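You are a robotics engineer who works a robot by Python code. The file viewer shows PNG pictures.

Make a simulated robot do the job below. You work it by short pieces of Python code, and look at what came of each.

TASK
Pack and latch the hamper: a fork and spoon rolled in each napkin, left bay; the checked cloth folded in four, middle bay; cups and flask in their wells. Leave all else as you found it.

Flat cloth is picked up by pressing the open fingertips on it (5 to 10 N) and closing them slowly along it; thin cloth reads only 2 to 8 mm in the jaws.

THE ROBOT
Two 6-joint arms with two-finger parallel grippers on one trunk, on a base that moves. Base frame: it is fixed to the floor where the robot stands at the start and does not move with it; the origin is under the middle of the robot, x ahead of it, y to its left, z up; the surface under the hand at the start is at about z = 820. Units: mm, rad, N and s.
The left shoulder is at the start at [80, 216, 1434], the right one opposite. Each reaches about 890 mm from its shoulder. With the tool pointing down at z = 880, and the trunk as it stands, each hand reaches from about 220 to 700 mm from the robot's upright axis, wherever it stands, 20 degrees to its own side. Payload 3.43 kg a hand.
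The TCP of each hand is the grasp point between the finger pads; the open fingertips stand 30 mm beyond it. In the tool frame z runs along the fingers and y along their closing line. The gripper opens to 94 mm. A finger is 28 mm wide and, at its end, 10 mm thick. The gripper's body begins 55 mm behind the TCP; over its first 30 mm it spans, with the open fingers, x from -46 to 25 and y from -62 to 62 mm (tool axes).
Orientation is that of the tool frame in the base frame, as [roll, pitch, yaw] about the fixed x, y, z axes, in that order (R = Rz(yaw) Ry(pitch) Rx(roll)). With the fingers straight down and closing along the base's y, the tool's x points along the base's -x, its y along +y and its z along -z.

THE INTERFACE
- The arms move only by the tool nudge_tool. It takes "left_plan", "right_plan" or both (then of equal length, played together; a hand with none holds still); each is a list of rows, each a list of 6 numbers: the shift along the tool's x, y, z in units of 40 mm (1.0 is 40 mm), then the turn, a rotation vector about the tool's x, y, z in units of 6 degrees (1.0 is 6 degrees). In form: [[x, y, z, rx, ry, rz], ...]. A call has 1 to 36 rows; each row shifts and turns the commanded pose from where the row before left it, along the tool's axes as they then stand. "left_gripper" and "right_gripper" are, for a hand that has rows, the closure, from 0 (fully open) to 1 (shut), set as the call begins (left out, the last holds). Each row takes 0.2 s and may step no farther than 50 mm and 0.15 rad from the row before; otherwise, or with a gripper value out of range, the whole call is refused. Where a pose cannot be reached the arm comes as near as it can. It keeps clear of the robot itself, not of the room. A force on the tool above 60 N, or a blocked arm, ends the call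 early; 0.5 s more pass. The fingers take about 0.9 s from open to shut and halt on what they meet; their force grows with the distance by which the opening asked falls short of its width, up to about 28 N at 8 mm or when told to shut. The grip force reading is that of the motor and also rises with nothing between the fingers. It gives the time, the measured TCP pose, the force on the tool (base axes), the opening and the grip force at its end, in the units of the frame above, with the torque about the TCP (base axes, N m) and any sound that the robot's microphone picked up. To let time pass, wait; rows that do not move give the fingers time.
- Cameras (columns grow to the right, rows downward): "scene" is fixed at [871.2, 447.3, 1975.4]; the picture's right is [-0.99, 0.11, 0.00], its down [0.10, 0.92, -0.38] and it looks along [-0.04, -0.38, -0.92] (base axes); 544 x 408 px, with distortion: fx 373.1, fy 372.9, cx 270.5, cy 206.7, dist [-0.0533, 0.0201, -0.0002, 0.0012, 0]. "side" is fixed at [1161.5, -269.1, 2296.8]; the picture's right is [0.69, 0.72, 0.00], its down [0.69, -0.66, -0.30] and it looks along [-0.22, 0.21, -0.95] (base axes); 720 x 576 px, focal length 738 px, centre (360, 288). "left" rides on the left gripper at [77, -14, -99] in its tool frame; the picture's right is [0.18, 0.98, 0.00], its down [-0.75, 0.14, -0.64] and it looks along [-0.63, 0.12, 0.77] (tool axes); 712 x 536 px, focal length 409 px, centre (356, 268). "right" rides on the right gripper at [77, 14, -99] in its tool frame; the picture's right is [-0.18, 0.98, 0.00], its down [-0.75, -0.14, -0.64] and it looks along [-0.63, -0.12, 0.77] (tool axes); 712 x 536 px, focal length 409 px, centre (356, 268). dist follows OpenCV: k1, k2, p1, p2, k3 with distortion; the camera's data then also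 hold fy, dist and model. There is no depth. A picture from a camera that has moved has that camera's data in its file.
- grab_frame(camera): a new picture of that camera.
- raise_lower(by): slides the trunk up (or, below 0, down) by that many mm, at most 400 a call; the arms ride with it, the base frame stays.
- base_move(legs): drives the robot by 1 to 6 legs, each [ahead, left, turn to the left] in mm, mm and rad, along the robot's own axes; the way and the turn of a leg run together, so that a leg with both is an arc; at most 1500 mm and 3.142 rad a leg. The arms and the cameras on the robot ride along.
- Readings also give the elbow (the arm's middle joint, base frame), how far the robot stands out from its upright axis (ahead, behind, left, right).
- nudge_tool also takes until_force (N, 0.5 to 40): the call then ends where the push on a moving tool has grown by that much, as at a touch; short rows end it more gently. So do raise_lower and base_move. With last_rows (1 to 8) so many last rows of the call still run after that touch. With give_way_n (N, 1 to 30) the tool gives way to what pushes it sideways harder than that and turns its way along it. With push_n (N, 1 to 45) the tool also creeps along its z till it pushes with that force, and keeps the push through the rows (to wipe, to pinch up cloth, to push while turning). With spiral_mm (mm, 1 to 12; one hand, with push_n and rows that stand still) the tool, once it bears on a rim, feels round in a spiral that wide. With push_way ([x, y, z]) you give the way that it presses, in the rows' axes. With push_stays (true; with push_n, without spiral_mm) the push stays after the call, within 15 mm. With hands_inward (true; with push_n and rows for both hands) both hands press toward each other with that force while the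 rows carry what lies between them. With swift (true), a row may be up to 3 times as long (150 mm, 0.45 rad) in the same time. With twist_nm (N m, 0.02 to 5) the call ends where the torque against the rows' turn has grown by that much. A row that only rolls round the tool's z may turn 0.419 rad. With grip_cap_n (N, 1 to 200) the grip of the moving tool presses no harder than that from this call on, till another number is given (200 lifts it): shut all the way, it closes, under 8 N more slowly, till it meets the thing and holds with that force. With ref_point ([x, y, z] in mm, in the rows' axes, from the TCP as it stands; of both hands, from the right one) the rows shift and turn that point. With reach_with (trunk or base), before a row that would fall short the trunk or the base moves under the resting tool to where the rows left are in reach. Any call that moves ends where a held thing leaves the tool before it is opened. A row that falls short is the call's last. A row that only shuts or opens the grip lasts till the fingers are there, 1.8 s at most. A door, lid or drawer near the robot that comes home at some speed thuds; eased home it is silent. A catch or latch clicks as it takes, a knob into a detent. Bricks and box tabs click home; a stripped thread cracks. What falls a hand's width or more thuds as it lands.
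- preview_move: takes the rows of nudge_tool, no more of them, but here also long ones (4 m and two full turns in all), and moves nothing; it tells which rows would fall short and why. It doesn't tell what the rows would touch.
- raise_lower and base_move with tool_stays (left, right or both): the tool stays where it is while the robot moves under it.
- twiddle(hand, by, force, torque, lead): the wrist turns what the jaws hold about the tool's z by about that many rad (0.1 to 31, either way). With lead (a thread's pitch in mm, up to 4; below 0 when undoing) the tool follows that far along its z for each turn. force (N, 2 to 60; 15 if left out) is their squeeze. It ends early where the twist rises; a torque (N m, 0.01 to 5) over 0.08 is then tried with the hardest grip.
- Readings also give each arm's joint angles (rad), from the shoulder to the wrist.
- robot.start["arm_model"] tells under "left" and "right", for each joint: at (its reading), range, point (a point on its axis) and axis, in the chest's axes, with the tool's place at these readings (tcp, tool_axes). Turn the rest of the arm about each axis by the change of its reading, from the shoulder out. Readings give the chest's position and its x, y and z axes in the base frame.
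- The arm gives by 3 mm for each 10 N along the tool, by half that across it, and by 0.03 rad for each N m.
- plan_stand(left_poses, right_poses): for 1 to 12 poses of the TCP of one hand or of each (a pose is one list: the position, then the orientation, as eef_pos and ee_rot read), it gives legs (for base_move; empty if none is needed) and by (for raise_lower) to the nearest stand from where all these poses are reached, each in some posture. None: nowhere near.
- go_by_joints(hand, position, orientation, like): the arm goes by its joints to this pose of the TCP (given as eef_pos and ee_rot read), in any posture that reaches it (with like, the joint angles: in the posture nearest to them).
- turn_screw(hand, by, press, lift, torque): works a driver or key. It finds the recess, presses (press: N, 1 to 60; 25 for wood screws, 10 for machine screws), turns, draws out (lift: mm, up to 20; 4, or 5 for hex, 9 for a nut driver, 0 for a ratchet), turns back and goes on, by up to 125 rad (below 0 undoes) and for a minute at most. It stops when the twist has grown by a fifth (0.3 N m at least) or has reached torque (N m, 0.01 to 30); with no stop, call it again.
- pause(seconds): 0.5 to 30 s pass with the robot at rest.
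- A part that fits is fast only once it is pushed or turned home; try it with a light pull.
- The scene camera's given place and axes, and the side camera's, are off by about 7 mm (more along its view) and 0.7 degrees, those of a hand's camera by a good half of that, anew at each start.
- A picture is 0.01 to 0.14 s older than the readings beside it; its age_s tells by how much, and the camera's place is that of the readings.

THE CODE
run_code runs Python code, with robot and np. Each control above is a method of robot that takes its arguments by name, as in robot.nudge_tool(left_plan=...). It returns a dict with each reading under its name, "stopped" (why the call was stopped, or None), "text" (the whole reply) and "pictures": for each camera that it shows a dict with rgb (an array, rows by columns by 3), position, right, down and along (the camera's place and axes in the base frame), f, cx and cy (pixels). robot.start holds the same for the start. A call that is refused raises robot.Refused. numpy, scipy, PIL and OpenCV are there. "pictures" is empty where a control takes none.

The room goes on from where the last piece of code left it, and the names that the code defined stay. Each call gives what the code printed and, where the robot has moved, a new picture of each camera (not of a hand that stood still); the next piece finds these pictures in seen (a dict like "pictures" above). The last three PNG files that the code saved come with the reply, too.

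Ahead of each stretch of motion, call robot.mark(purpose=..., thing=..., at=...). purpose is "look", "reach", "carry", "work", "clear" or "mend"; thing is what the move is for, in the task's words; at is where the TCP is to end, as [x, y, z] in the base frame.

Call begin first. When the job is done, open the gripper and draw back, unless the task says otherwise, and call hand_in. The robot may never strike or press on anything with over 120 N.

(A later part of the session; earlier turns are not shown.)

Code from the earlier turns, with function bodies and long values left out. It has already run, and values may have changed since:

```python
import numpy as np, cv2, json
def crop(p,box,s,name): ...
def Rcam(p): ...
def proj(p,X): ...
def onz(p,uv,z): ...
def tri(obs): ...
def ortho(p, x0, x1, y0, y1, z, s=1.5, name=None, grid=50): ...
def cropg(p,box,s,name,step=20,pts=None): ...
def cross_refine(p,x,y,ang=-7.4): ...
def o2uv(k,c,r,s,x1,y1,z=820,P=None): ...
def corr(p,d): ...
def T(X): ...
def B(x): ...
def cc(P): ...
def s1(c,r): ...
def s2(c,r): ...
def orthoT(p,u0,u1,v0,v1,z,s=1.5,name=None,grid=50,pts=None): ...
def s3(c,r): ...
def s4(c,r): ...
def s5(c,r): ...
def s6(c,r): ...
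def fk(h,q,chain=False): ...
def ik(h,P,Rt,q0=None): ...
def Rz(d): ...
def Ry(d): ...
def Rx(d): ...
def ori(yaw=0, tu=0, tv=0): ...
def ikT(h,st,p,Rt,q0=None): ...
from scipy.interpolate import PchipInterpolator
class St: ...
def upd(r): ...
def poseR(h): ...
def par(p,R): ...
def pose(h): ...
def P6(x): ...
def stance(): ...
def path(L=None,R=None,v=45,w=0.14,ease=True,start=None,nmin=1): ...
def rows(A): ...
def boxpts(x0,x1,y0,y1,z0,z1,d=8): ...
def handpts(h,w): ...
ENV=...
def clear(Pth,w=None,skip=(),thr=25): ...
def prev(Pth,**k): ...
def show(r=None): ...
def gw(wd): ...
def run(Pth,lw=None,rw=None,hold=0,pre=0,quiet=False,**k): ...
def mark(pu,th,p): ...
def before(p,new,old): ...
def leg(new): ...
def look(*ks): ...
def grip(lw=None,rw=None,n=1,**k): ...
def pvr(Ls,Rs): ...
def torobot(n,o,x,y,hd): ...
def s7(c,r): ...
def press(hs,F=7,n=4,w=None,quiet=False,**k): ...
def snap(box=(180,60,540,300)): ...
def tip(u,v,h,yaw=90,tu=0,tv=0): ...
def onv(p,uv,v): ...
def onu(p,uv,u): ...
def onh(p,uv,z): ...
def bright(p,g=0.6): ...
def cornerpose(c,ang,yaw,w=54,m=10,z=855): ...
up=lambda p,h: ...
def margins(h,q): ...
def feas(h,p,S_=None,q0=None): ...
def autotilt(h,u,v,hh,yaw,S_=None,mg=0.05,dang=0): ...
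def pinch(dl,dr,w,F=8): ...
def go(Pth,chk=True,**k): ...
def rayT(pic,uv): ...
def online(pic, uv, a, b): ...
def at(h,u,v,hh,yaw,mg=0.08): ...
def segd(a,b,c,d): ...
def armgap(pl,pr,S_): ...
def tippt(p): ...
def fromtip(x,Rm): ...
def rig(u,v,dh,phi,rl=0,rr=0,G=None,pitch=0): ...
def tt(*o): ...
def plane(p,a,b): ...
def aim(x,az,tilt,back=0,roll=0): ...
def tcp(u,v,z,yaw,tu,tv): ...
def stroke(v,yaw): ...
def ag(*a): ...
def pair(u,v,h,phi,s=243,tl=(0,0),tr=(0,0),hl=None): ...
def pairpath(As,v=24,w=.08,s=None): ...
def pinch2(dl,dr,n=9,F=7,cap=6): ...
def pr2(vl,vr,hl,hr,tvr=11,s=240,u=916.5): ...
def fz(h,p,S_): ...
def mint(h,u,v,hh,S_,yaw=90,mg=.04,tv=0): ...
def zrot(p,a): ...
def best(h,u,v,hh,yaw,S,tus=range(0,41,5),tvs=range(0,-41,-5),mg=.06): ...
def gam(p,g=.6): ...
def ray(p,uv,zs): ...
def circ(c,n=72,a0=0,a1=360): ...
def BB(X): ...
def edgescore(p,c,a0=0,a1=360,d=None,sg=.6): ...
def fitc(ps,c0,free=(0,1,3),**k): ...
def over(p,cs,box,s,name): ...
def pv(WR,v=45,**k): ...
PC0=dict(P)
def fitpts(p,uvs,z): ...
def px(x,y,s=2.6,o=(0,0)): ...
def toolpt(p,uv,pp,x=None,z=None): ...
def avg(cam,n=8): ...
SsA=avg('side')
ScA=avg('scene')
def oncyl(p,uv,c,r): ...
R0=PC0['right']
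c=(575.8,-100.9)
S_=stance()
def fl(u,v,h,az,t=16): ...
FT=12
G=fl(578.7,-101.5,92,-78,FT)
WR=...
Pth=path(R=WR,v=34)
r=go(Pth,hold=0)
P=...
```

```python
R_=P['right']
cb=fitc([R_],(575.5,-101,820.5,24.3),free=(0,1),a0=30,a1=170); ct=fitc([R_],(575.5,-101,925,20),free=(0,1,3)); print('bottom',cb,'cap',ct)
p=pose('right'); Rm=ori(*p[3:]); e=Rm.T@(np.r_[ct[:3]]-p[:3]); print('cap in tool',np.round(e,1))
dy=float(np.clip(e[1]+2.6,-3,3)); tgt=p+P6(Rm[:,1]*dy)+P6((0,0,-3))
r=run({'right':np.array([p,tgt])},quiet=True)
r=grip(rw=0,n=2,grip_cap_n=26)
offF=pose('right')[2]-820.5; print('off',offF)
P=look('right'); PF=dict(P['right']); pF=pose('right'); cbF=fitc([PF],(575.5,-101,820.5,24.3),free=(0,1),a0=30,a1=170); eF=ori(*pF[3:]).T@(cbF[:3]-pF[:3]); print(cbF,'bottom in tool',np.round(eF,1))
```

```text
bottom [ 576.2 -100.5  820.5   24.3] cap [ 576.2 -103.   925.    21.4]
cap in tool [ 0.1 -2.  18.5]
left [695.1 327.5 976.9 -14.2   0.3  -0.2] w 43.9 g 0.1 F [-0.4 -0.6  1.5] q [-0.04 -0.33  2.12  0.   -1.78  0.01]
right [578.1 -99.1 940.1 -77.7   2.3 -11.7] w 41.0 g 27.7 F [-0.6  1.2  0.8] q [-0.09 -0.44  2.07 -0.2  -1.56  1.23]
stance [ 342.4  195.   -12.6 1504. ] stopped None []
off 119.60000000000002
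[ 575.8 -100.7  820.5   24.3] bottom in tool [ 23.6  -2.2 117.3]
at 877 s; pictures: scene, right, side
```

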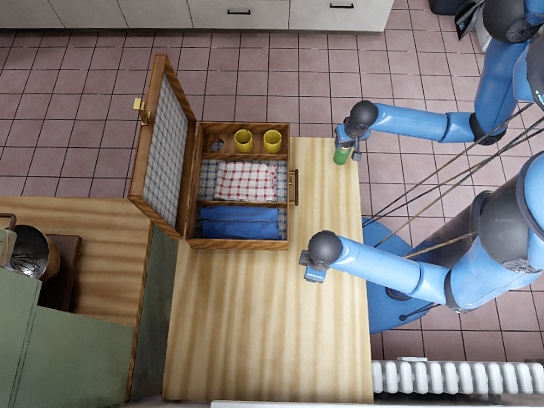

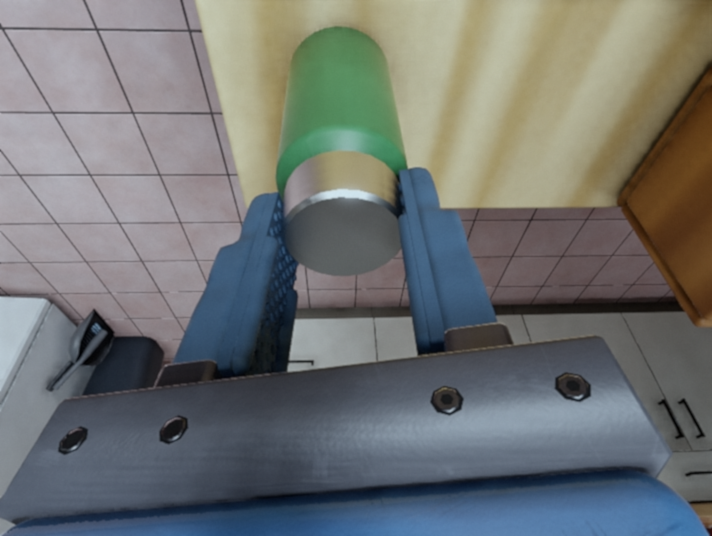

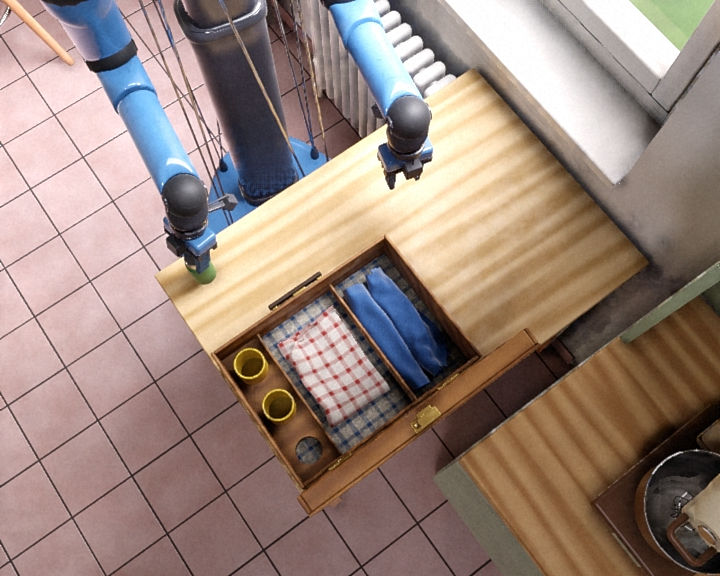

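```python
ENV.pop('flask')
WR=[fl(*a,FT) for a in [(580,-102,125,-77),(612,-104,180,-64),(690,-112,208,-42),(780,-122,210,-24),(890,-129,210,-12),(980,-131,208,-9),(1015,-131.5,204,-9)]]
Pth=path(R=WR,v=26,w=.1); prev(Pth)
print([np.round(tippt(p)).tolist() for p in Pth['right'][3:12]])
mark('carry','flask',fl(1015,-131.5,100,-9,FT))
r=go(Pth,hold=0)
if r:
    P=look(); R_=P['right']; cropg(gam(R_,.8),(130,0,570,330),2.5,'a.png',20)
    p=pose('right'); print('bottom',fitc([R_],(1015,-134,p[2]-offF,24.3),free=(0,1),a0=100,a1=240))
```

```text
rows 22 | every row is in reach
clear {}
[[590.0, -105.0, 973.0], [604.0, -106.0, 992.0], [620.0, -107.0, 1005.0], [638.0, -109.0, 1015.0], [658.0, -111.0, 1023.0], [680.0, -113.0, 1028.0], [703.0, -115.0, 1029.0], [728.0, -118.0, 1030.0], [754.0, -121.0, 1031.0]]
left [695.4 327.4 976.7 -14.2   0.3  -0.2] w 43.9 g 0.0 F [-0.4 -0.8  1.7] q [-0.04 -0.33  2.12  0.   -1.78  0.01]
right [1012.2 -131.1 1055.1   -9.    12.    -1.7] w 41.0 g 28.1 F [-0.6  1.7 -1.8] q [-0.06  0.79  0.84  0.   -1.42  0.01]
stance [ 342.7  194.9  -12.6 1504. ] stopped None []
bottom [1012.2 -133.   935.5   24.3]
at 882 s; pictures: scene, right, side, a.png
```

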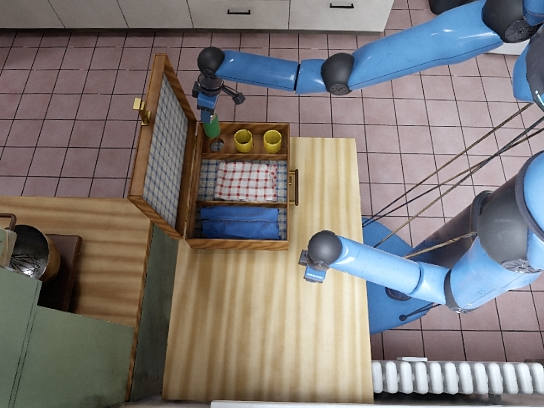

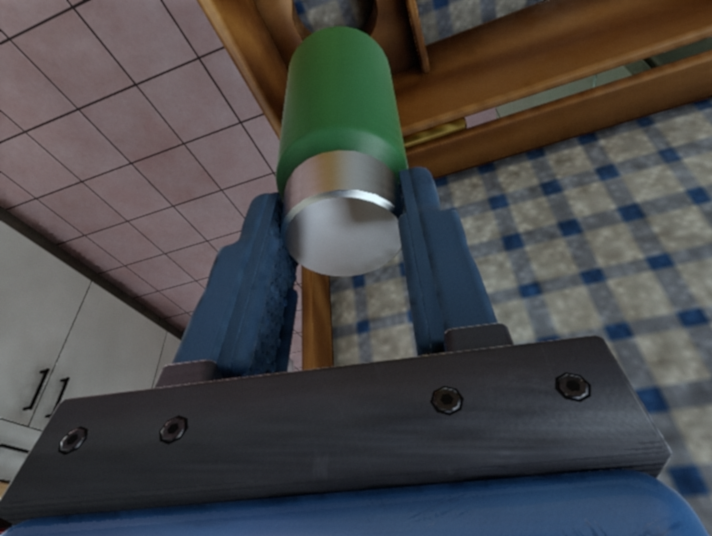

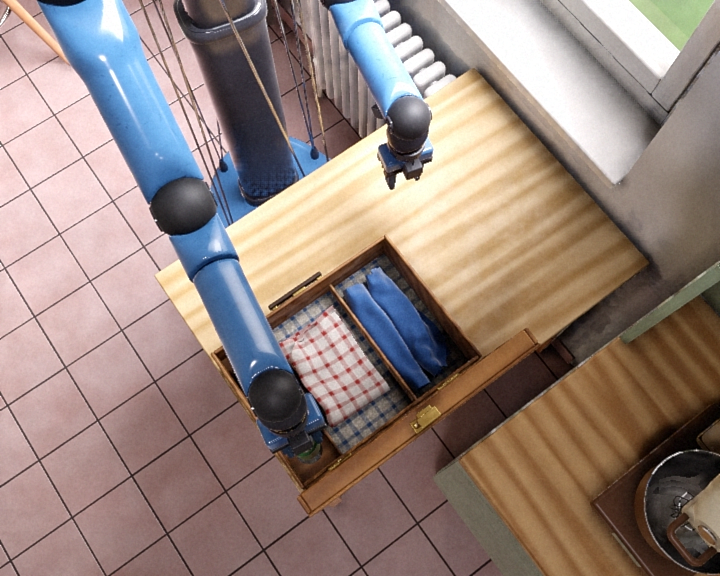

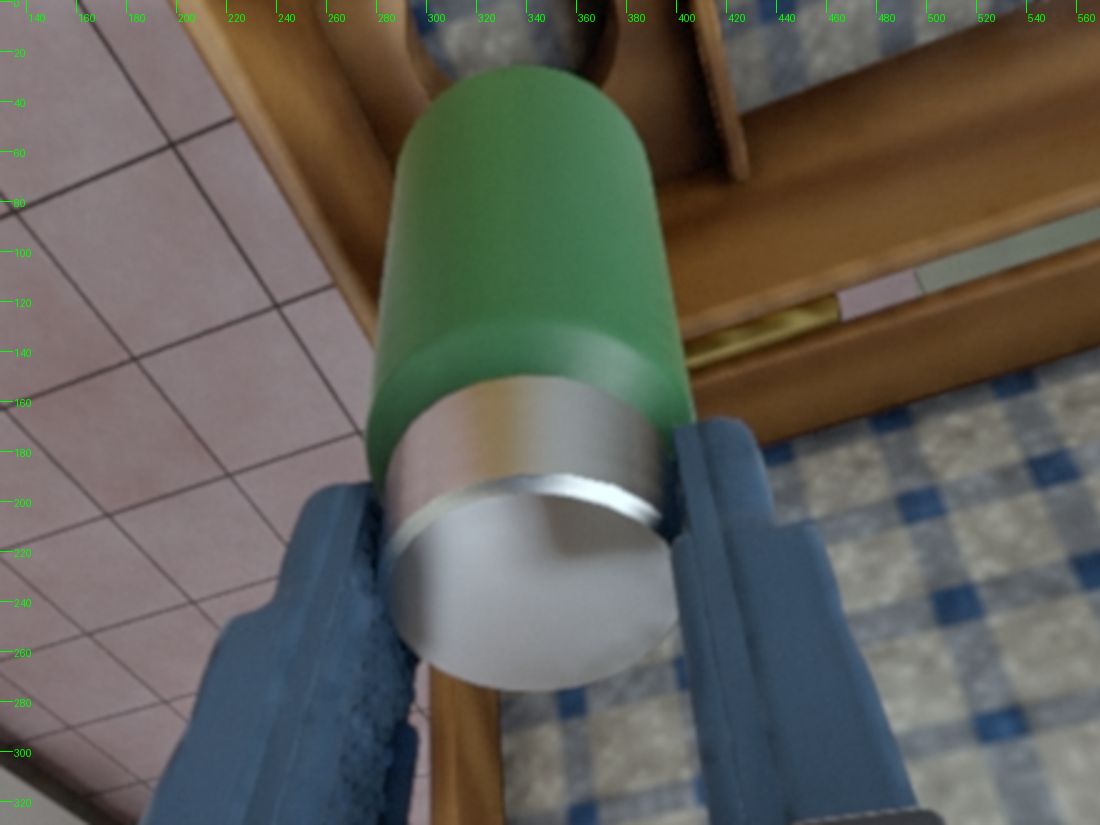

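```python
r=upd(robot.raise_lower(by=-68)); show()
R_=avg('right',4); p=pose('right')
cropg(gam(R_,.7),(240,0,440,120),5.5,'a.png',10)
print('bottom',fitc([R_],(1012.5,-133,p[2]-offF,24.3),free=(0,1),a0=100,a1=240),'well',fitc([R_],(1013,-134,855,26.3),free=(0,1),a0=95,a1=250))
```

```text
left [696.  327.4 909.3 -14.2   0.3  -0.2] w 43.9 g 0.0 F [-0.6  0.3  1.3] q [-0.04 -0.33  2.12  0.   -1.79  0.01]
right [1012.4 -130.6  987.5   -9.    11.9   -1.7] w 41.0 g 28.2 F [-0.4  0.7 -2.2] q [-0.06  0.79  0.84  0.   -1.42  0.01]
stance [ 342.9  194.9  -12.6 1435.8] stopped None []
bottom [1012.5 -132.2  867.9   24.3] well [1011.3 -133.8  855.    26.3]
at 884 s; pictures: scene, right, left, side, a.png
```

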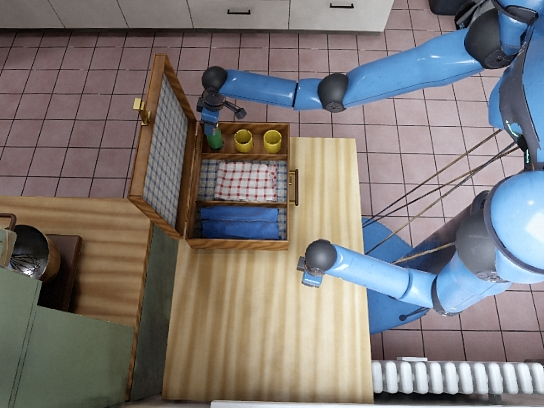

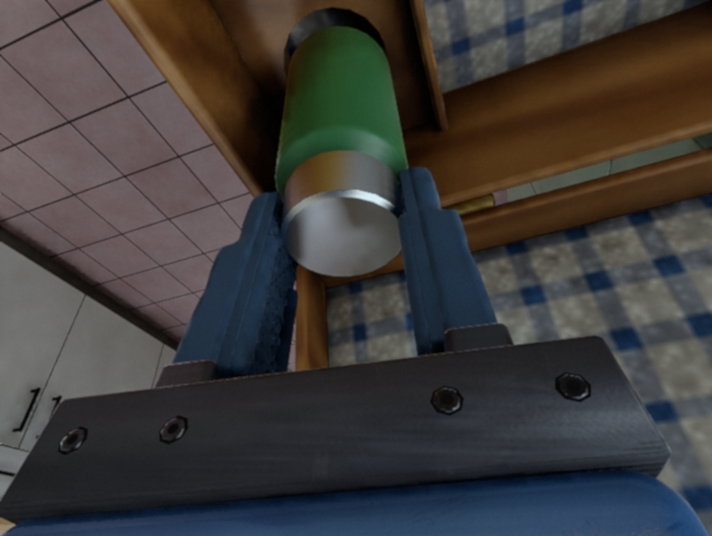

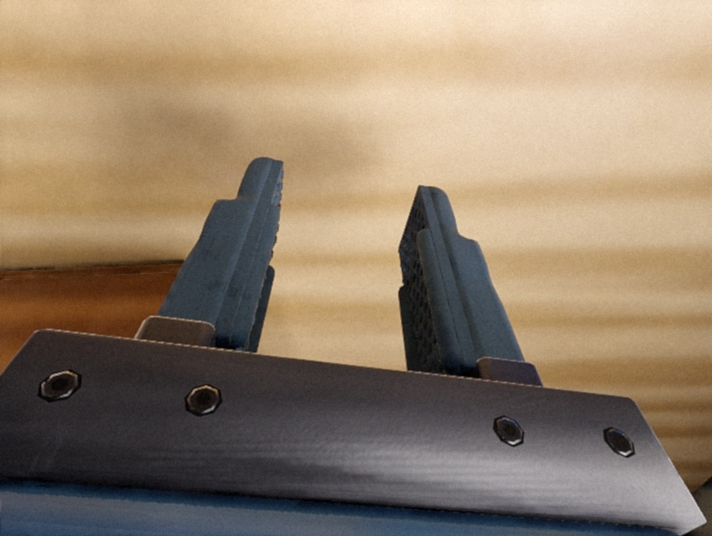

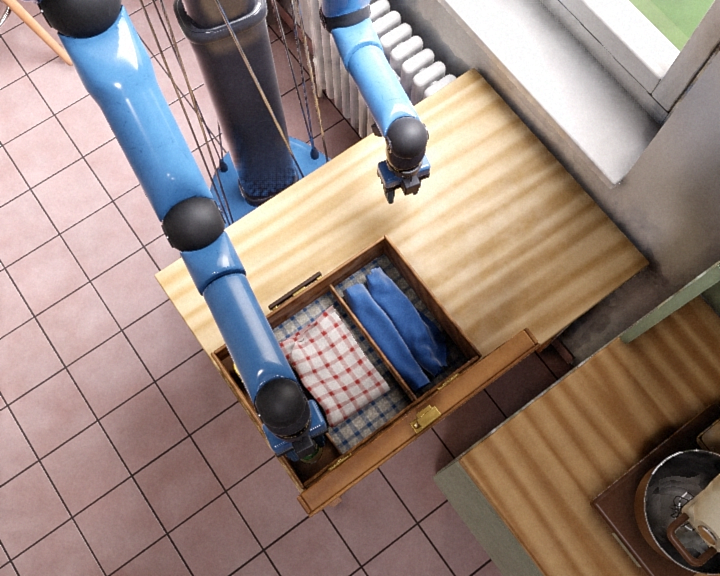

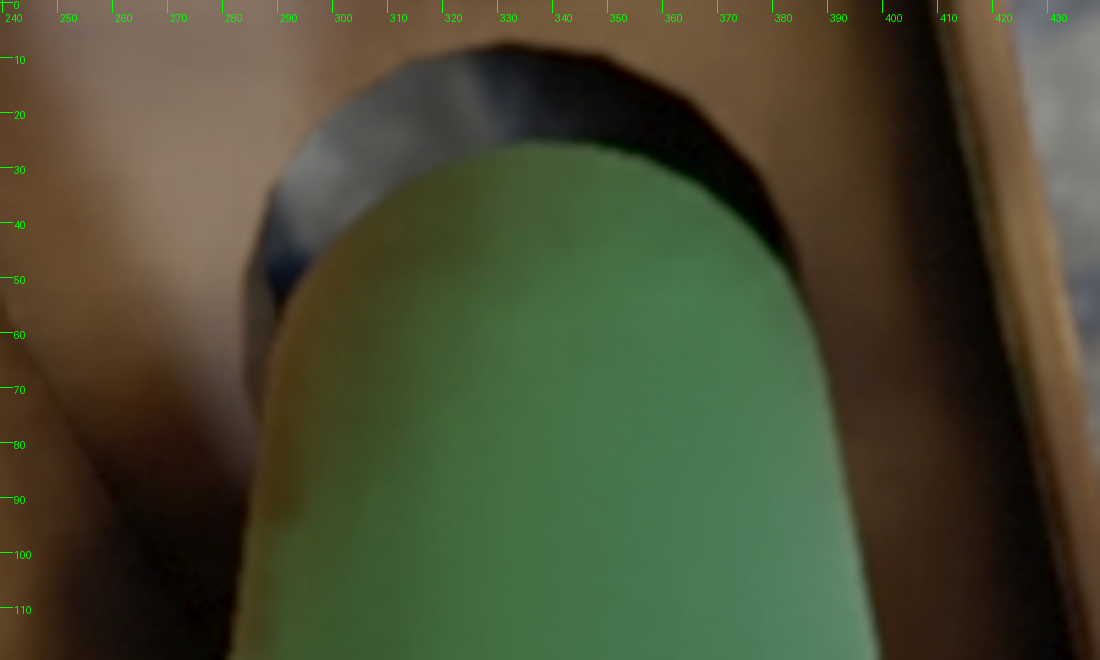

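```python
p=pose('right')
A=np.array([p]+[np.r_[p[0]-1.5,p[1]-1.6,z,p[3:]] for z in (983,979,976,973,970,964,958,954,951,948,945)])
r=run({'right':A},until_force=8)
P=look(); cropg(gam(P['right'],.7),(130,0,570,330),2.5,'a.png',20)
```

```text
left [695.5 327.5 909.  -14.2   0.3  -0.2] w 43.9 g 0.0 F [-1.2  0.8  0.4] q [-0.04 -0.33  2.12  0.   -1.78  0.01]
right [1011.6 -132.6  950.    -9.    11.8   -1.8] w 41.0 g 27.8 F [ 0.3  2.1 -0.4] q [-0.06  0.81  0.67  0.   -1.28  0.  ]
stance [ 342.4  195.2  -12.6 1435.8] stopped stopped in row 11 (right hand): the force on the tool changed by as much as was asked; the commanded pose now lies on the row's line, as far along as the tool got []
at 887 s; pictures: scene, right, side, a.png
```

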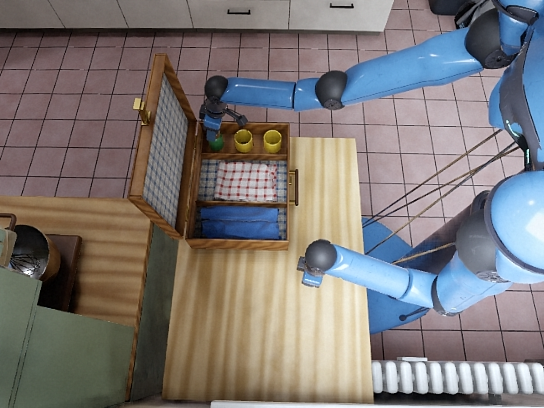

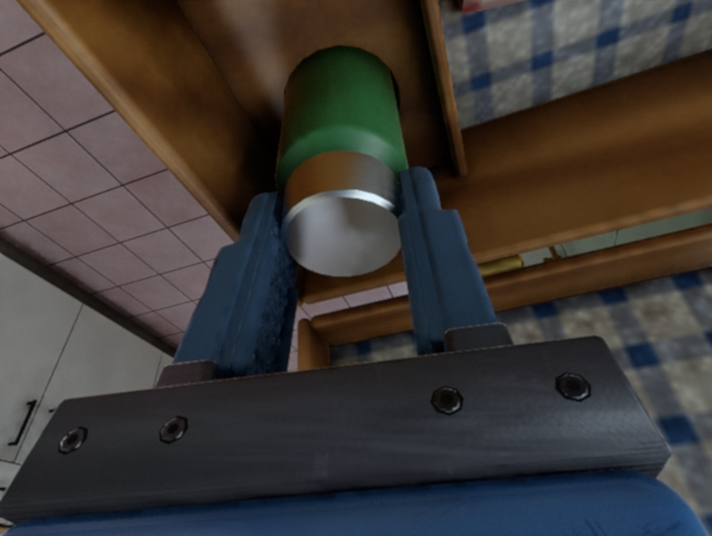

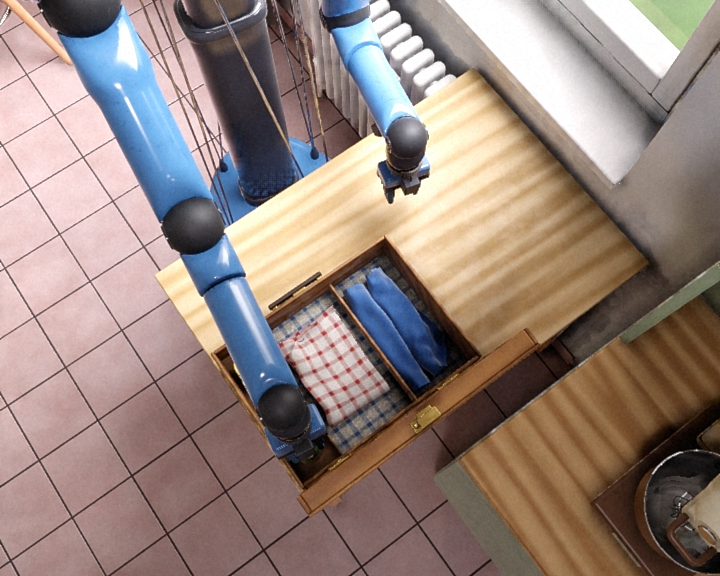

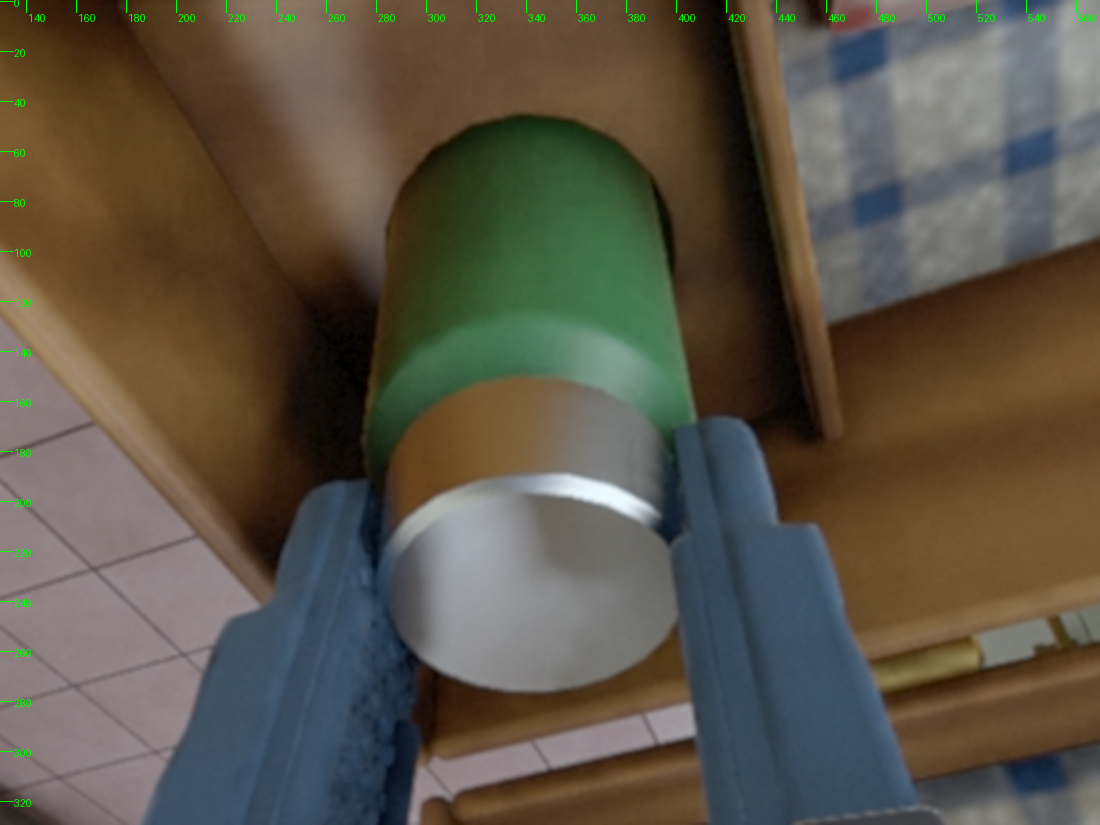

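```python
cropg(gam(SsA,.85),(495,315,555,365),14,'a.png',5); cropg(ScA,(120,180,200,250),12,'b.png',5)
for nm,a,b in [('L rim',(525.3,327.3),(141,196.8)),('L outer',(537.5,343.5),(127.5,197)),('R rim',(297,495),(166,53.5)),('R outer',(308.7,515.5),(154.3,53.3)),('hingeL +v',(457.5,373.5),(185.3,220)),('hingeL -v',(437,388.5),(186.8,205.5)),('hingeR +v',(349.5,453),(194.5,148.5)),('hingeR -v',(327.5,469),(195.5,135.5))]:
    print(nm,tt((SsA,a),(ScA,b)))
R_=P['right']
print([np.round(onh(R_,uv,z),1) for uv in [(481,269),(522,261)] for z in (918,921,924)])
```

```text
L rim (array([1100.1,  234.4, 1229.6]), array([0.1, 0.1]))
L outer (array([1130.4,  234.3, 1227.5]), array([0.7, 0.7]))
R rim (array([1099.4, -178.3, 1228.7]), array([0.5, 0.5]))
R outer (array([1131.5, -180.8, 1226.7]), array([0.6, 0.6]))
hingeL +v (array([1071.5,  176.3,  923.9]), array([1.3, 1.3]))
hingeL -v (array([1071.8,  128.2,  922.4]), array([2., 2.]))
hingeR +v (array([1070.3,  -74.4,  919.2]), array([0.6, 0.6]))
hingeR -v (array([1070.8, -123.2,  921.7]), array([1.4, 1.4]))
[array([1075.6,  -91.6,  918. ]), array([1071.3,  -91.9,  921. ]), array([1067.1,  -92.1,  924. ]), array([1076.9,  -73.5,  918. ]), array([1072.6,  -74.3,  921. ]), array([1068.3,  -75. ,  924. ])]
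at 887 s; pictures: a.png, b.png
```

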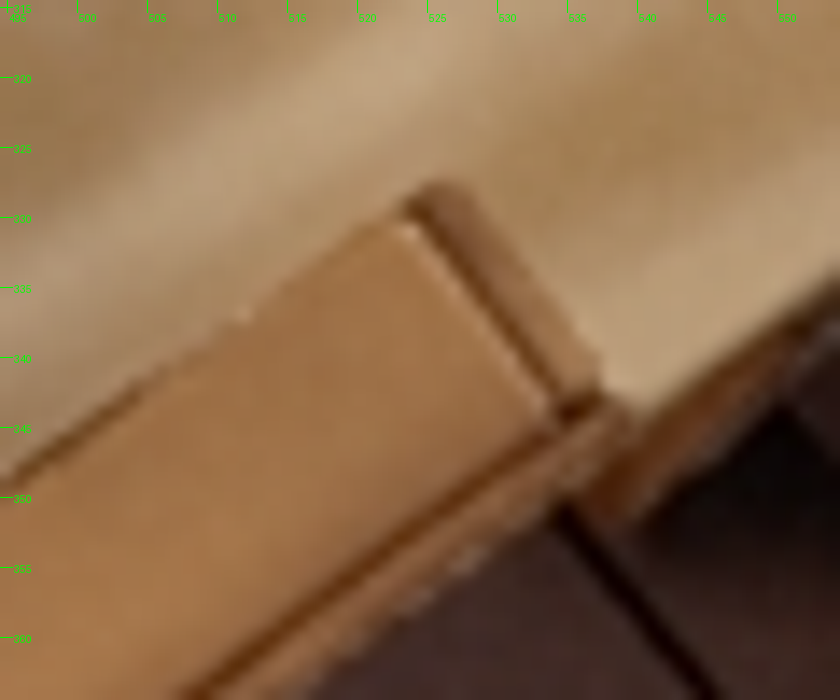

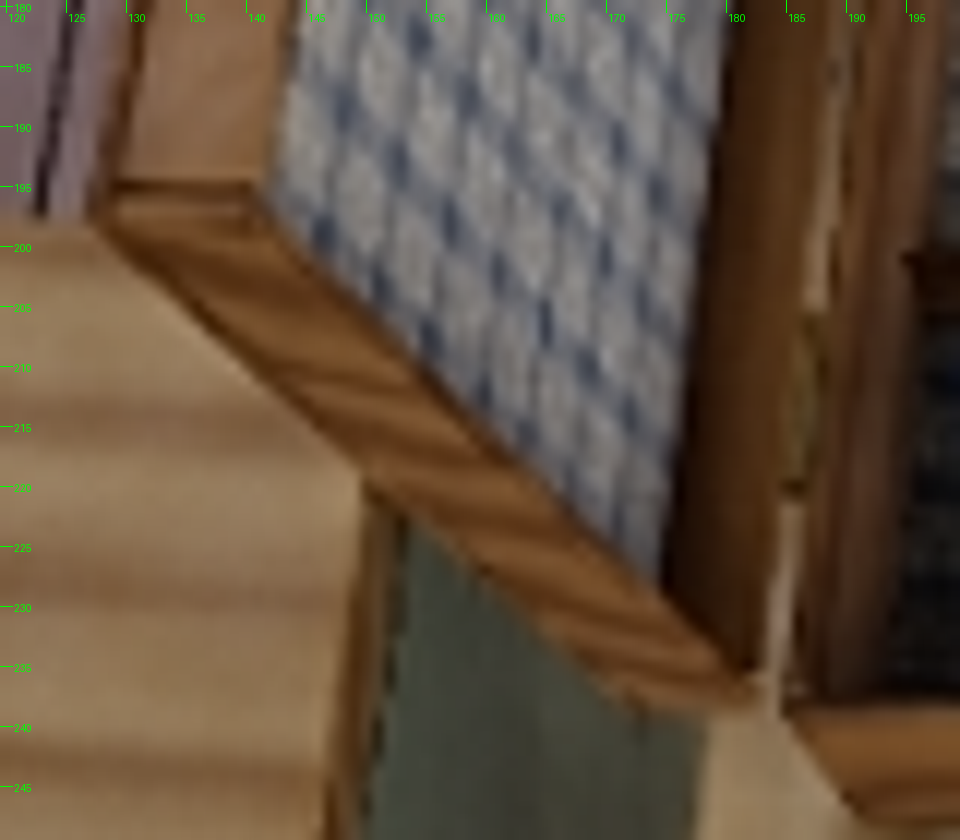

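```python
HU,HZ,RL,TH0=1071.,921.,310.5,95.4
def lidA(th): t=np.radians(th); return np.array([HU-RL*np.cos(t),HZ+RL*np.sin(t)])
def lidpose(th,phi,k,g,w,v=178):
    f=np.radians(phi); d=np.array([np.cos(f),-np.sin(f)]); n=np.array([np.sin(f),np.cos(f)])
    c=lidA(th)+(k-30)*d+(w/2-g)*n; return tcp(c[0],v,c[1],-90,90-phi,0)
S_=stance()
for ch in (1436,1504):
  S1=(S_[0],S_[1],S_[2],ch)
  for v in (178,):
    for th,phi,k in [(95.4,58,-30),(95.4,58,33),(95.4,50,33),(80,55,28),(60,50,22),(45,48,22),(20,48,20),(0,48,0),(0,55,0)]:
        p=lidpose(th,phi,k,5,42 if th>40 else 70,v); print(ch,v,th,phi,np.round(p[:3]),fz('left',p,S1),np.round(feas('left',p,S1)[0],2))
for tl,az in [(20,0),(45,0),(60,0),(60,20),(70,25)]:
    p=aim((740,28,885),az,tl); print(tl,az,fz('right',p,S_),np.round(feas('right',p,S_)[0],2))
```

```text
1436 178 95.4 58 [1082.  178. 1289.] (0.0, 0.11, 4) [-0.17  0.93  0.    1.5  -0.22 -1.9  -1.3 ]
1436 178 95.4 58 [1115.  178. 1236.] (0.0, 0.29, 4) [-0.15  0.9   0.    1.34 -0.2  -1.71 -1.28]
1436 178 95.4 50 [1114.  178. 1238.] (0.0, 0.39, 4) [-0.17  0.82  0.    1.45 -0.25 -1.62 -1.28]
1436 178 80 55 [1029.  178. 1238.] (0.0, 0.12, 4) [-0.22  0.7   0.    1.76 -0.26 -1.88 -1.28]
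1436 178 60 50 [ 923.  178. 1206.] (0.0, 0.09, 4) [-0.36  0.41  0.    2.14 -0.38 -1.92 -1.24]
1436 178 45 48 [ 858.  178. 1157.] (0.0, 0.18, 4) [-0.47  0.18  0.    2.28 -0.46 -1.83 -1.14]
1436 178 20 48 [ 795.  178. 1055.] (0.0, 0.32, 2) [-0.61 -0.12  0.    2.24 -0.52 -1.58 -0.89]
1436 178 0 48 [763. 178. 963.] (0.0, 0.5, 2) [-0.71 -0.25  0.    2.06 -0.58 -1.36 -0.65]
1436 178 0 55 [768. 178. 963.] (0.0, 0.5, 2) [-0.63 -0.2   0.    2.07 -0.45 -1.45 -0.76]
1504 178 95.4 58 [1082.  178. 1289.] (0.0, 0.23, 4) [-0.17  0.8   0.    1.5  -0.21 -1.77 -1.27]
1504 178 95.4 58 [1115.  178. 1236.] (0.0, 0.43, 4) [-0.15  0.81  0.    1.3  -0.19 -1.58 -1.25]
1504 178 95.4 50 [1114.  178. 1238.] (0.0, 0.53, 4) [-0.17  0.72  0.    1.41 -0.25 -1.47 -1.24]
1504 178 80 55 [1029.  178. 1238.] (0.0, 0.28, 4) [-0.22  0.58  0.    1.72 -0.25 -1.73 -1.24]
1504 178 60 50 [ 923.  178. 1206.] (0.0, 0.28, 4) [-0.36  0.28  0.    2.08 -0.36 -1.73 -1.17]
1504 178 45 48 [ 858.  178. 1157.] (0.0, 0.39, 2) [-0.47  0.05  0.    2.18 -0.44 -1.62 -1.04]
1504 178 20 48 [ 795.  178. 1055.] (0.0, 0.49, 2) [-0.61 -0.18  0.    2.08 -0.53 -1.38 -0.77]
1504 178 0 48 [763. 178. 963.] (0.0, 0.71, 2) [-0.71 -0.25  0.    1.85 -0.62 -1.18 -0.53]
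1504 178 0 55 [768. 178. 963.] (0.0, 0.7, 2) [-0.63 -0.21  0.    1.86 -0.47 -1.26 -0.66]
20 0 (0.0, 0.56, 4) [-0.43 -0.17  0.    1.96 -0.07 -1.45  0.2 ]
45 0 (0.0, 0.59, 2) [-0.51 -0.4   0.    1.97 -0.28 -0.83  0.4 ]
60 0 (0.0, 0.68, 1) [-0.58 -0.47  0.    1.86 -0.72 -0.48  0.84]
60 20 (0.0, 0.69, 1) [-0.17 -0.47  0.    1.86  0.77 -0.51 -0.91]
70 25 (0.0, 0.71, 1) [-0.03 -0.45  0.    1.72  1.38 -0.6  -1.59]
at 887 s; pictures: none, as the robot has not moved
```

```python
ENV['flask']=(990,1039,-157,-107,820,936)
ENV['lid']=(1088,1135,-182,236,1100,1231); ENV['lidlow']=(1072,1120,-182,236,921,1100); ENV['hasp']=(1108,1132,8,46,1228,1291)
mark('clear','flask',tip(660,-30,140,0,22))
r=grip(rw=62,n=1,grip_cap_n=200)
pre=lidpose(TH0,55,-22,9.2,42)
WL=[tip(715,322,170,-32,8,-2),tip(850,262,352,-62,28,-4),tip(1020,192,448,-87,35,0),pre]
WR=[fl(1013,-132,128,-9,13),tip(950,-122,146,-7,15,-1),tip(800,-80,150,-3,20),tip(660,-30,138,0,22)]
Pth=path(L=WL,R=WR,v=38); prev(Pth,w={'left':42},skip=('flask',))
print([fz('left',p,S_)[1] for p in Pth['left'][::2]],[fz('right',p,S_)[1] for p in Pth['right'][::2]])
print([np.round(tippt(p)).tolist() for p in Pth['right'][:9]])
```

```text
left [695.5 327.4 909.  -14.2   0.3  -0.2] w 43.9 g 0.0 F [-1.2  0.8  0.5] q [-0.04 -0.33  2.12  0.   -1.78  0.01]
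right [1010.5 -132.7  949.5   -9.    12.    -1.8] w 61.9 g 0.1 F [0.9 1.9 0. ] q [-0.06  0.81  0.69  0.   -1.28  0.  ]
stance [ 342.4  195.   -12.6 1435.8] stopped None []
rows 20 | left hand would fall short: row 4, 5, 6, 7, 8, 9, 10, 11, 12, 13 (row 4: joint 5 at its end (1 is at the shoulder); short by 15.0 mm and 0.035 rad; another posture of the arm reaches the last pose; with reach_with the robot looks for a place from which the rows are in reach)
clear {('right', 'finger', 'hamR'): (-1, 0), ('right', 'body', 'lidlow'): (23, 0), ('left', 'finger', 'lid'): (14, 20)}
[0.22, 0.11, 0.0, 0.0, 0.0, 0.0, 0.0, 0.0, 0.0, 0.09, 0.16] [0.63, 0.67, 0.61, 0.54, 0.46, 0.39, 0.34, 0.3, 0.3, 0.29, 0.19]
[[1017.0, -134.0, 920.0], [1017.0, -134.0, 926.0], [1017.0, -133.0, 937.0], [1016.0, -133.0, 946.0], [1015.0, -132.0, 951.0], [1010.0, -131.0, 956.0], [1001.0, -130.0, 959.0], [989.0, -128.0, 962.0], [976.0, -126.0, 964.0]]
at 888 s; pictures: scene, right, side
```

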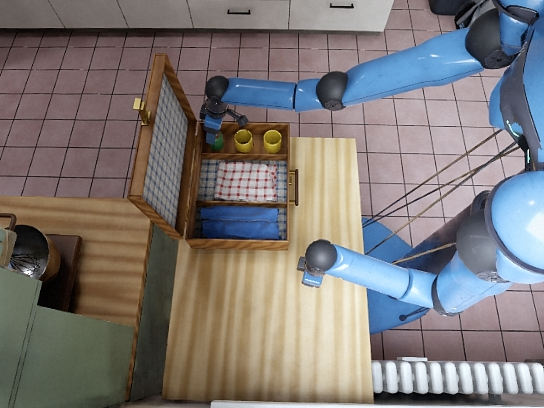

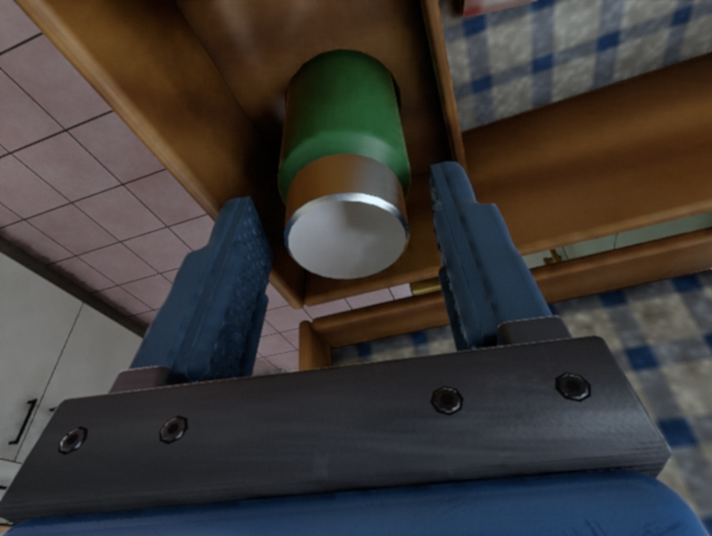

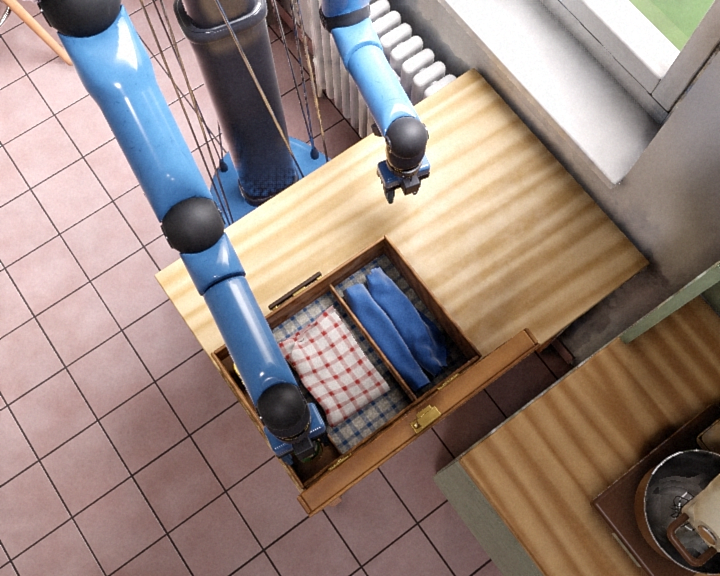

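```python
WL=[tip(790,320,140,-34,17,-3),tip(915,272,275,-60,33,-4),tip(1015,205,392,-82,38,0),pre]
WR=[fl(1012,-132,130,-9,13),tip(940,-120,146,-7,15,-1),tip(800,-80,150,-3,20),tip(660,-30,138,0,22)]
Pth=path(L=WL,R=WR,v=38); prev(Pth,w={'left':42},skip=('flask',))
print([fz('left',p,S_)[1] for p in Pth['left'][::2]])
print([np.round(tippt(p)).tolist() for p in Pth['right'][:8]])
mark('reach','lid',lidpose(TH0,55,34,9.2,42))
r=go(Pth,lw=42,hold=1,grip_cap_n=200)
if r:
    P=look(); cropg(gam(P['side'],.8),(200,230,560,520),3,'a.png',20)
```

```text
rows 18 | every row is in reach
clear {('right', 'finger', 'hamR'): (-1, 0), ('right', 'body', 'lidlow'): (23, 0), ('left', 'finger', 'lid'): (14, 18)}
[0.22, 0.25, 0.26, 0.24, 0.21, 0.14, 0.09, 0.1, 0.13, 0.16]
[[1017.0, -134.0, 920.0], [1017.0, -134.0, 926.0], [1016.0, -133.0, 936.0], [1016.0, -133.0, 945.0], [1015.0, -132.0, 952.0], [1008.0, -131.0, 956.0], [994.0, -129.0, 960.0], [977.0, -126.0, 963.0]]
left [1079.9  177.6 1279.9  -89.9   35.    -0.1] w 41.0 g 0.1 F [-2.8 -0.9 -0.7] q [-0.19  0.88  1.55 -0.23 -1.85 -1.3 ]
right [649.  -31.5 986.6   0.1  21.9   0.1] w 61.9 g 0.1 F [ 0.3  1.9 -0.9] q [-0.22 -0.41  2.37  0.   -1.58  0.  ]
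stance [ 342.7  195.1  -12.6 1435.8] stopped None []
at 892 s; pictures: scene, right, left, side, a.png
```

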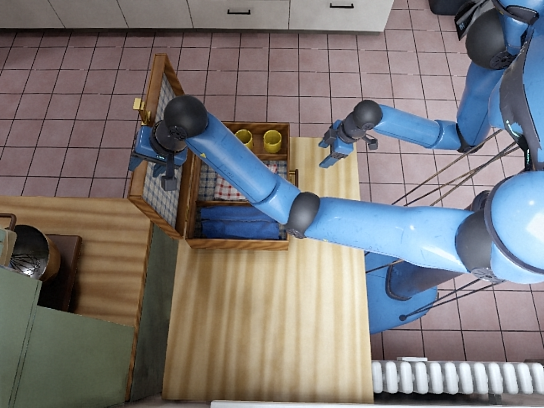

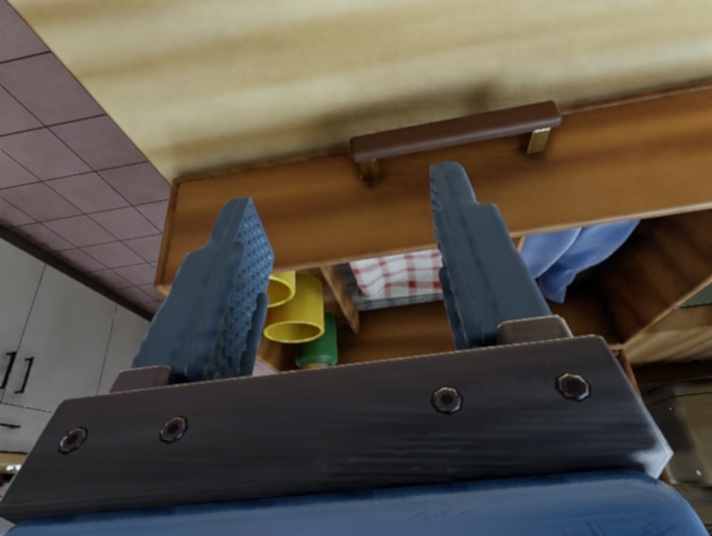

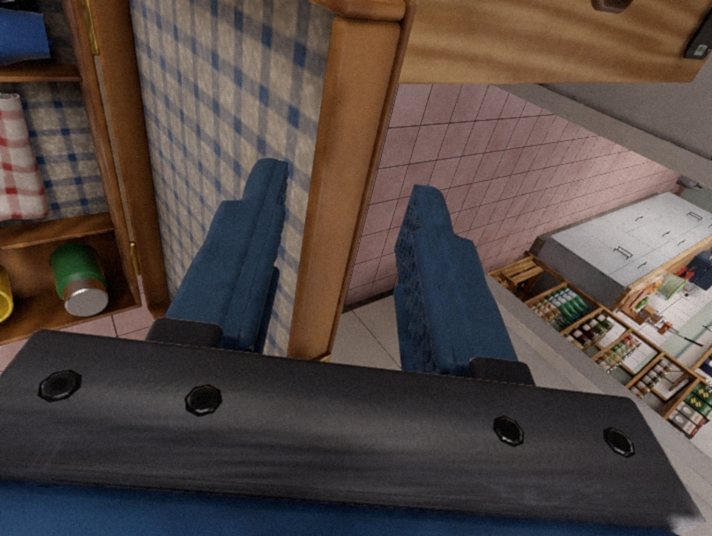

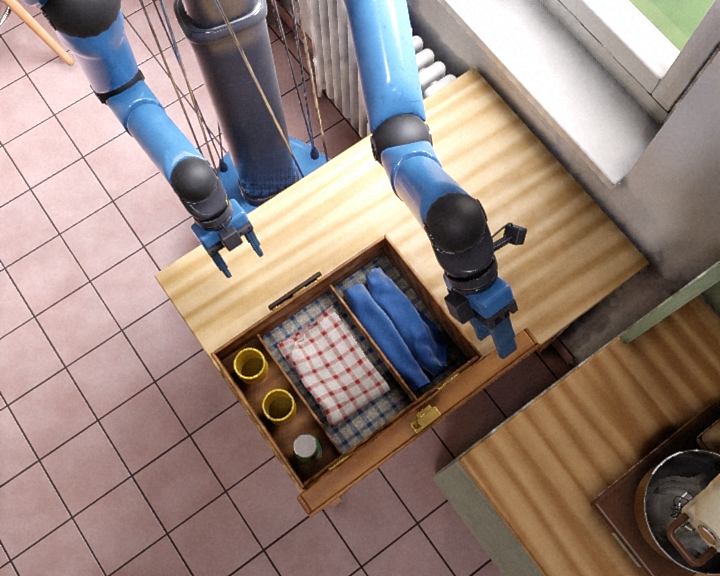

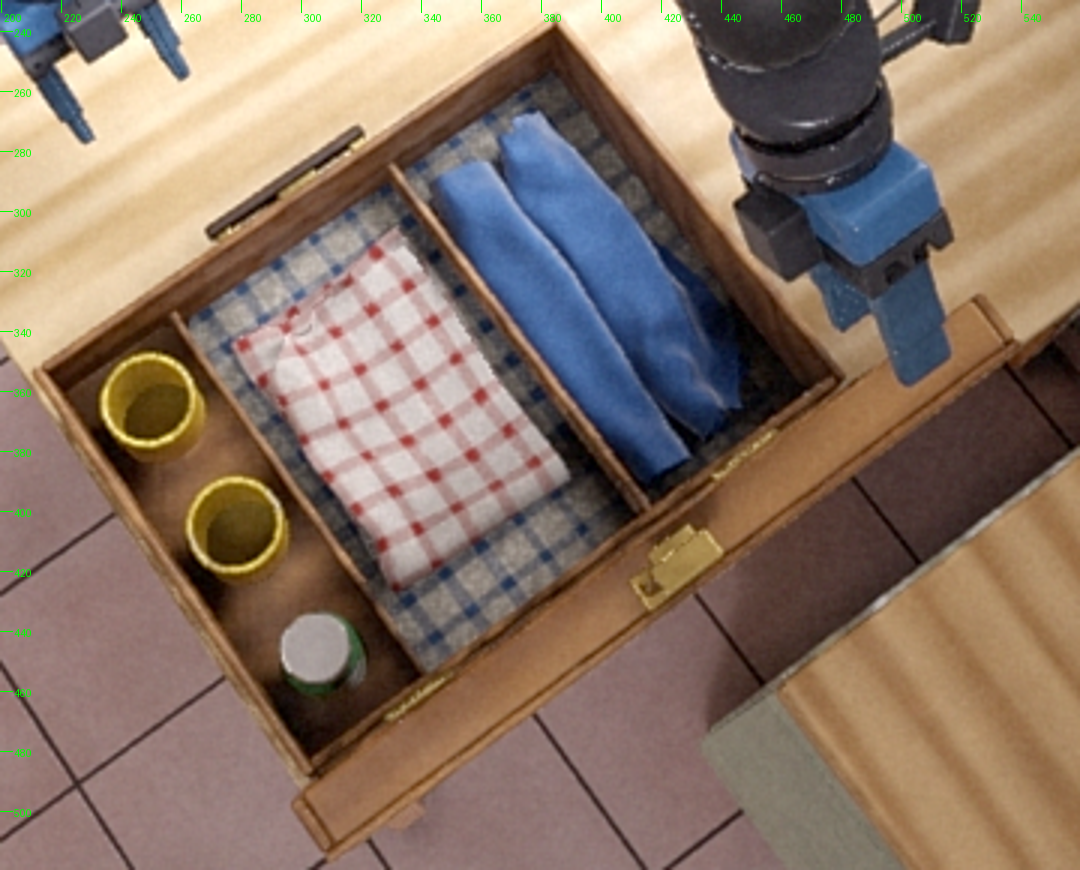

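```python
L_=P['left']
print('rim',[np.round(onh(L_,uv,1229.3),1) for uv in [(322,100),(304,240)]],'outer',[np.round(onh(L_,uv,1226.5),1) for uv in [(393,105),(358,245)]])
W=[lidpose(TH0,55,10,9.2,42),lidpose(TH0,55,34,9.2,42)]
Pth=path(L=W,v=20); r=go(Pth,quiet=True)
if r:
    show()
    mark('work','lid',lidpose(0,47,0,0,70))
    W=[lidpose(90.5,54.5,43,0,42),lidpose(87,54,43,0,42)]
    Pth=path(L=W,v=5,ease=False); r=go(Pth,until_force=9,hold=2)
    P=look()
```

```text
rim [array([1096.6,  205.4, 1229.3]), array([1097.3,  143.4, 1229.3])] outer [array([1133.5,  201.4, 1226.5]), array([1133.2,  128.6, 1226.5])]
left [1112.2  178.3 1233.4  -89.9   35.    -0.1] w 41.0 g 0.0 F [-1.6  0.6  0.8] q [-0.16  0.86  1.4  -0.22 -1.68 -1.28]
right [648.9 -31.5 986.6   0.1  21.9   0.1] w 61.9 g 0.1 F [ 0.3  1.8 -1. ] q [-0.22 -0.41  2.37  0.   -1.58  0.  ]
stance [ 342.6  195.1  -12.6 1435.9] stopped None []
left [1079.   177.8 1232.8  -90.1   36.3    0.3] w 41.0 g 0.3 F [-1.3  0.7  1. ] q [-0.19  0.78  1.56 -0.25 -1.74 -1.28]
right [648.9 -31.6 986.6   0.1  21.9   0.1] w 61.9 g 0.1 F [ 0.4  1.9 -1. ] q [-0.22 -0.41  2.37  0.   -1.58  0.  ]
stance [ 342.7  195.1  -12.6 1435.8] stopped None []
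at 896 s; pictures: scene, left, side
```

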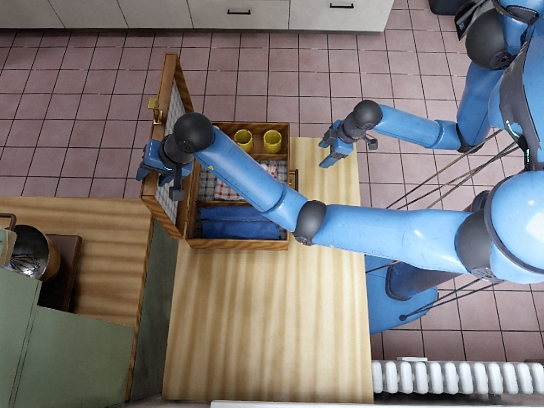

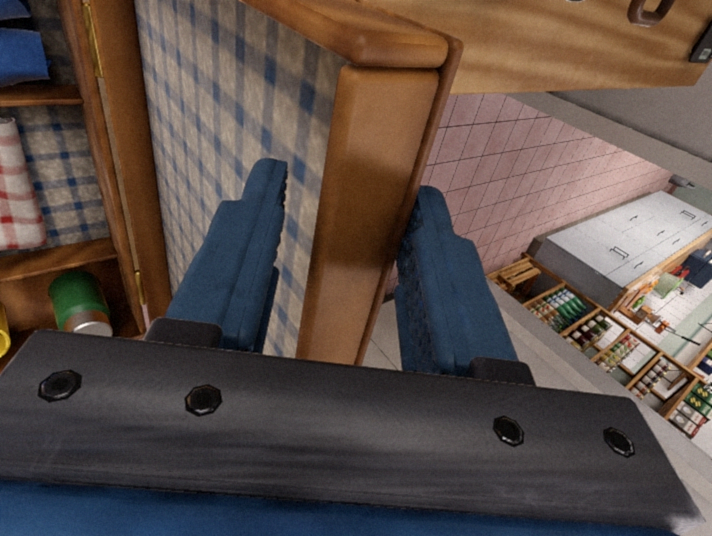

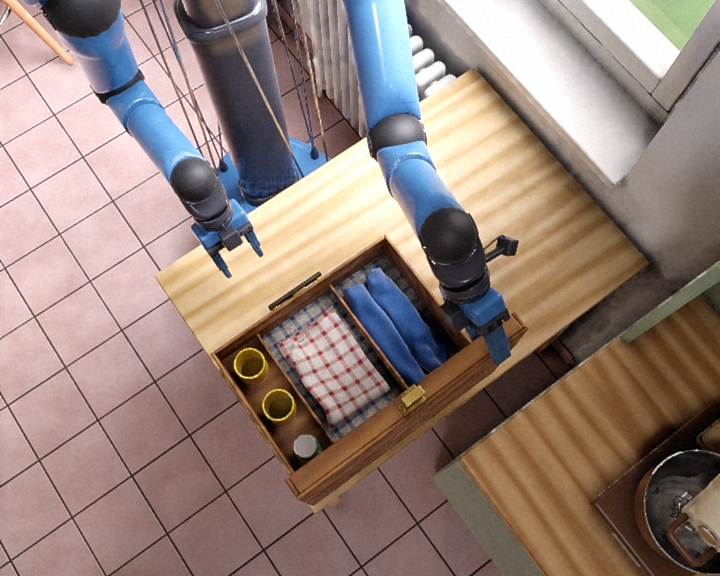

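```python
TH=np.array([87,77,60,45.]); PH=[54,51,46,45]; KK=[43,37,28,23]
def arc(ths,TH,PH,KK,w):
    o=np.argsort(TH); f=lambda Y,t:float(PchipInterpolator(np.array(TH)[o],np.array(Y,float)[o])(t))
    return [lidpose(t,f(PH,t),f(KK,t),0,w) for t in ths]
ths=[85.5,83.5,81,78.5,75.5,72,68,64,60,56,52,48.5,46,45]
Pth={'left':np.array([pose('left')]+arc(ths,TH,PH,KK,42))}; prev(Pth,skip=('lid','lidlow','hasp'))
r=go(Pth,hold=1)
if r: P=look()
```

```text
rows 14 | every row is in reach
clear {}
left [ 861.1  179.  1161.1  -90.    45.1   -0.3] w 41.4 g 0.4 F [-2.7 -0.3 -0.9] q [-0.48  0.16  2.29 -0.48 -1.77 -1.14]
right [648.5 -31.3 986.9   0.1  22.    0.1] w 61.9 g 0.1 F [ 0.4  1.9 -0.9] q [-0.22 -0.41  2.37  0.   -1.58  0.  ]
stance [ 342.1  195.4  -12.6 1435.9] stopped None []
at 899 s; pictures: scene, left, side
```

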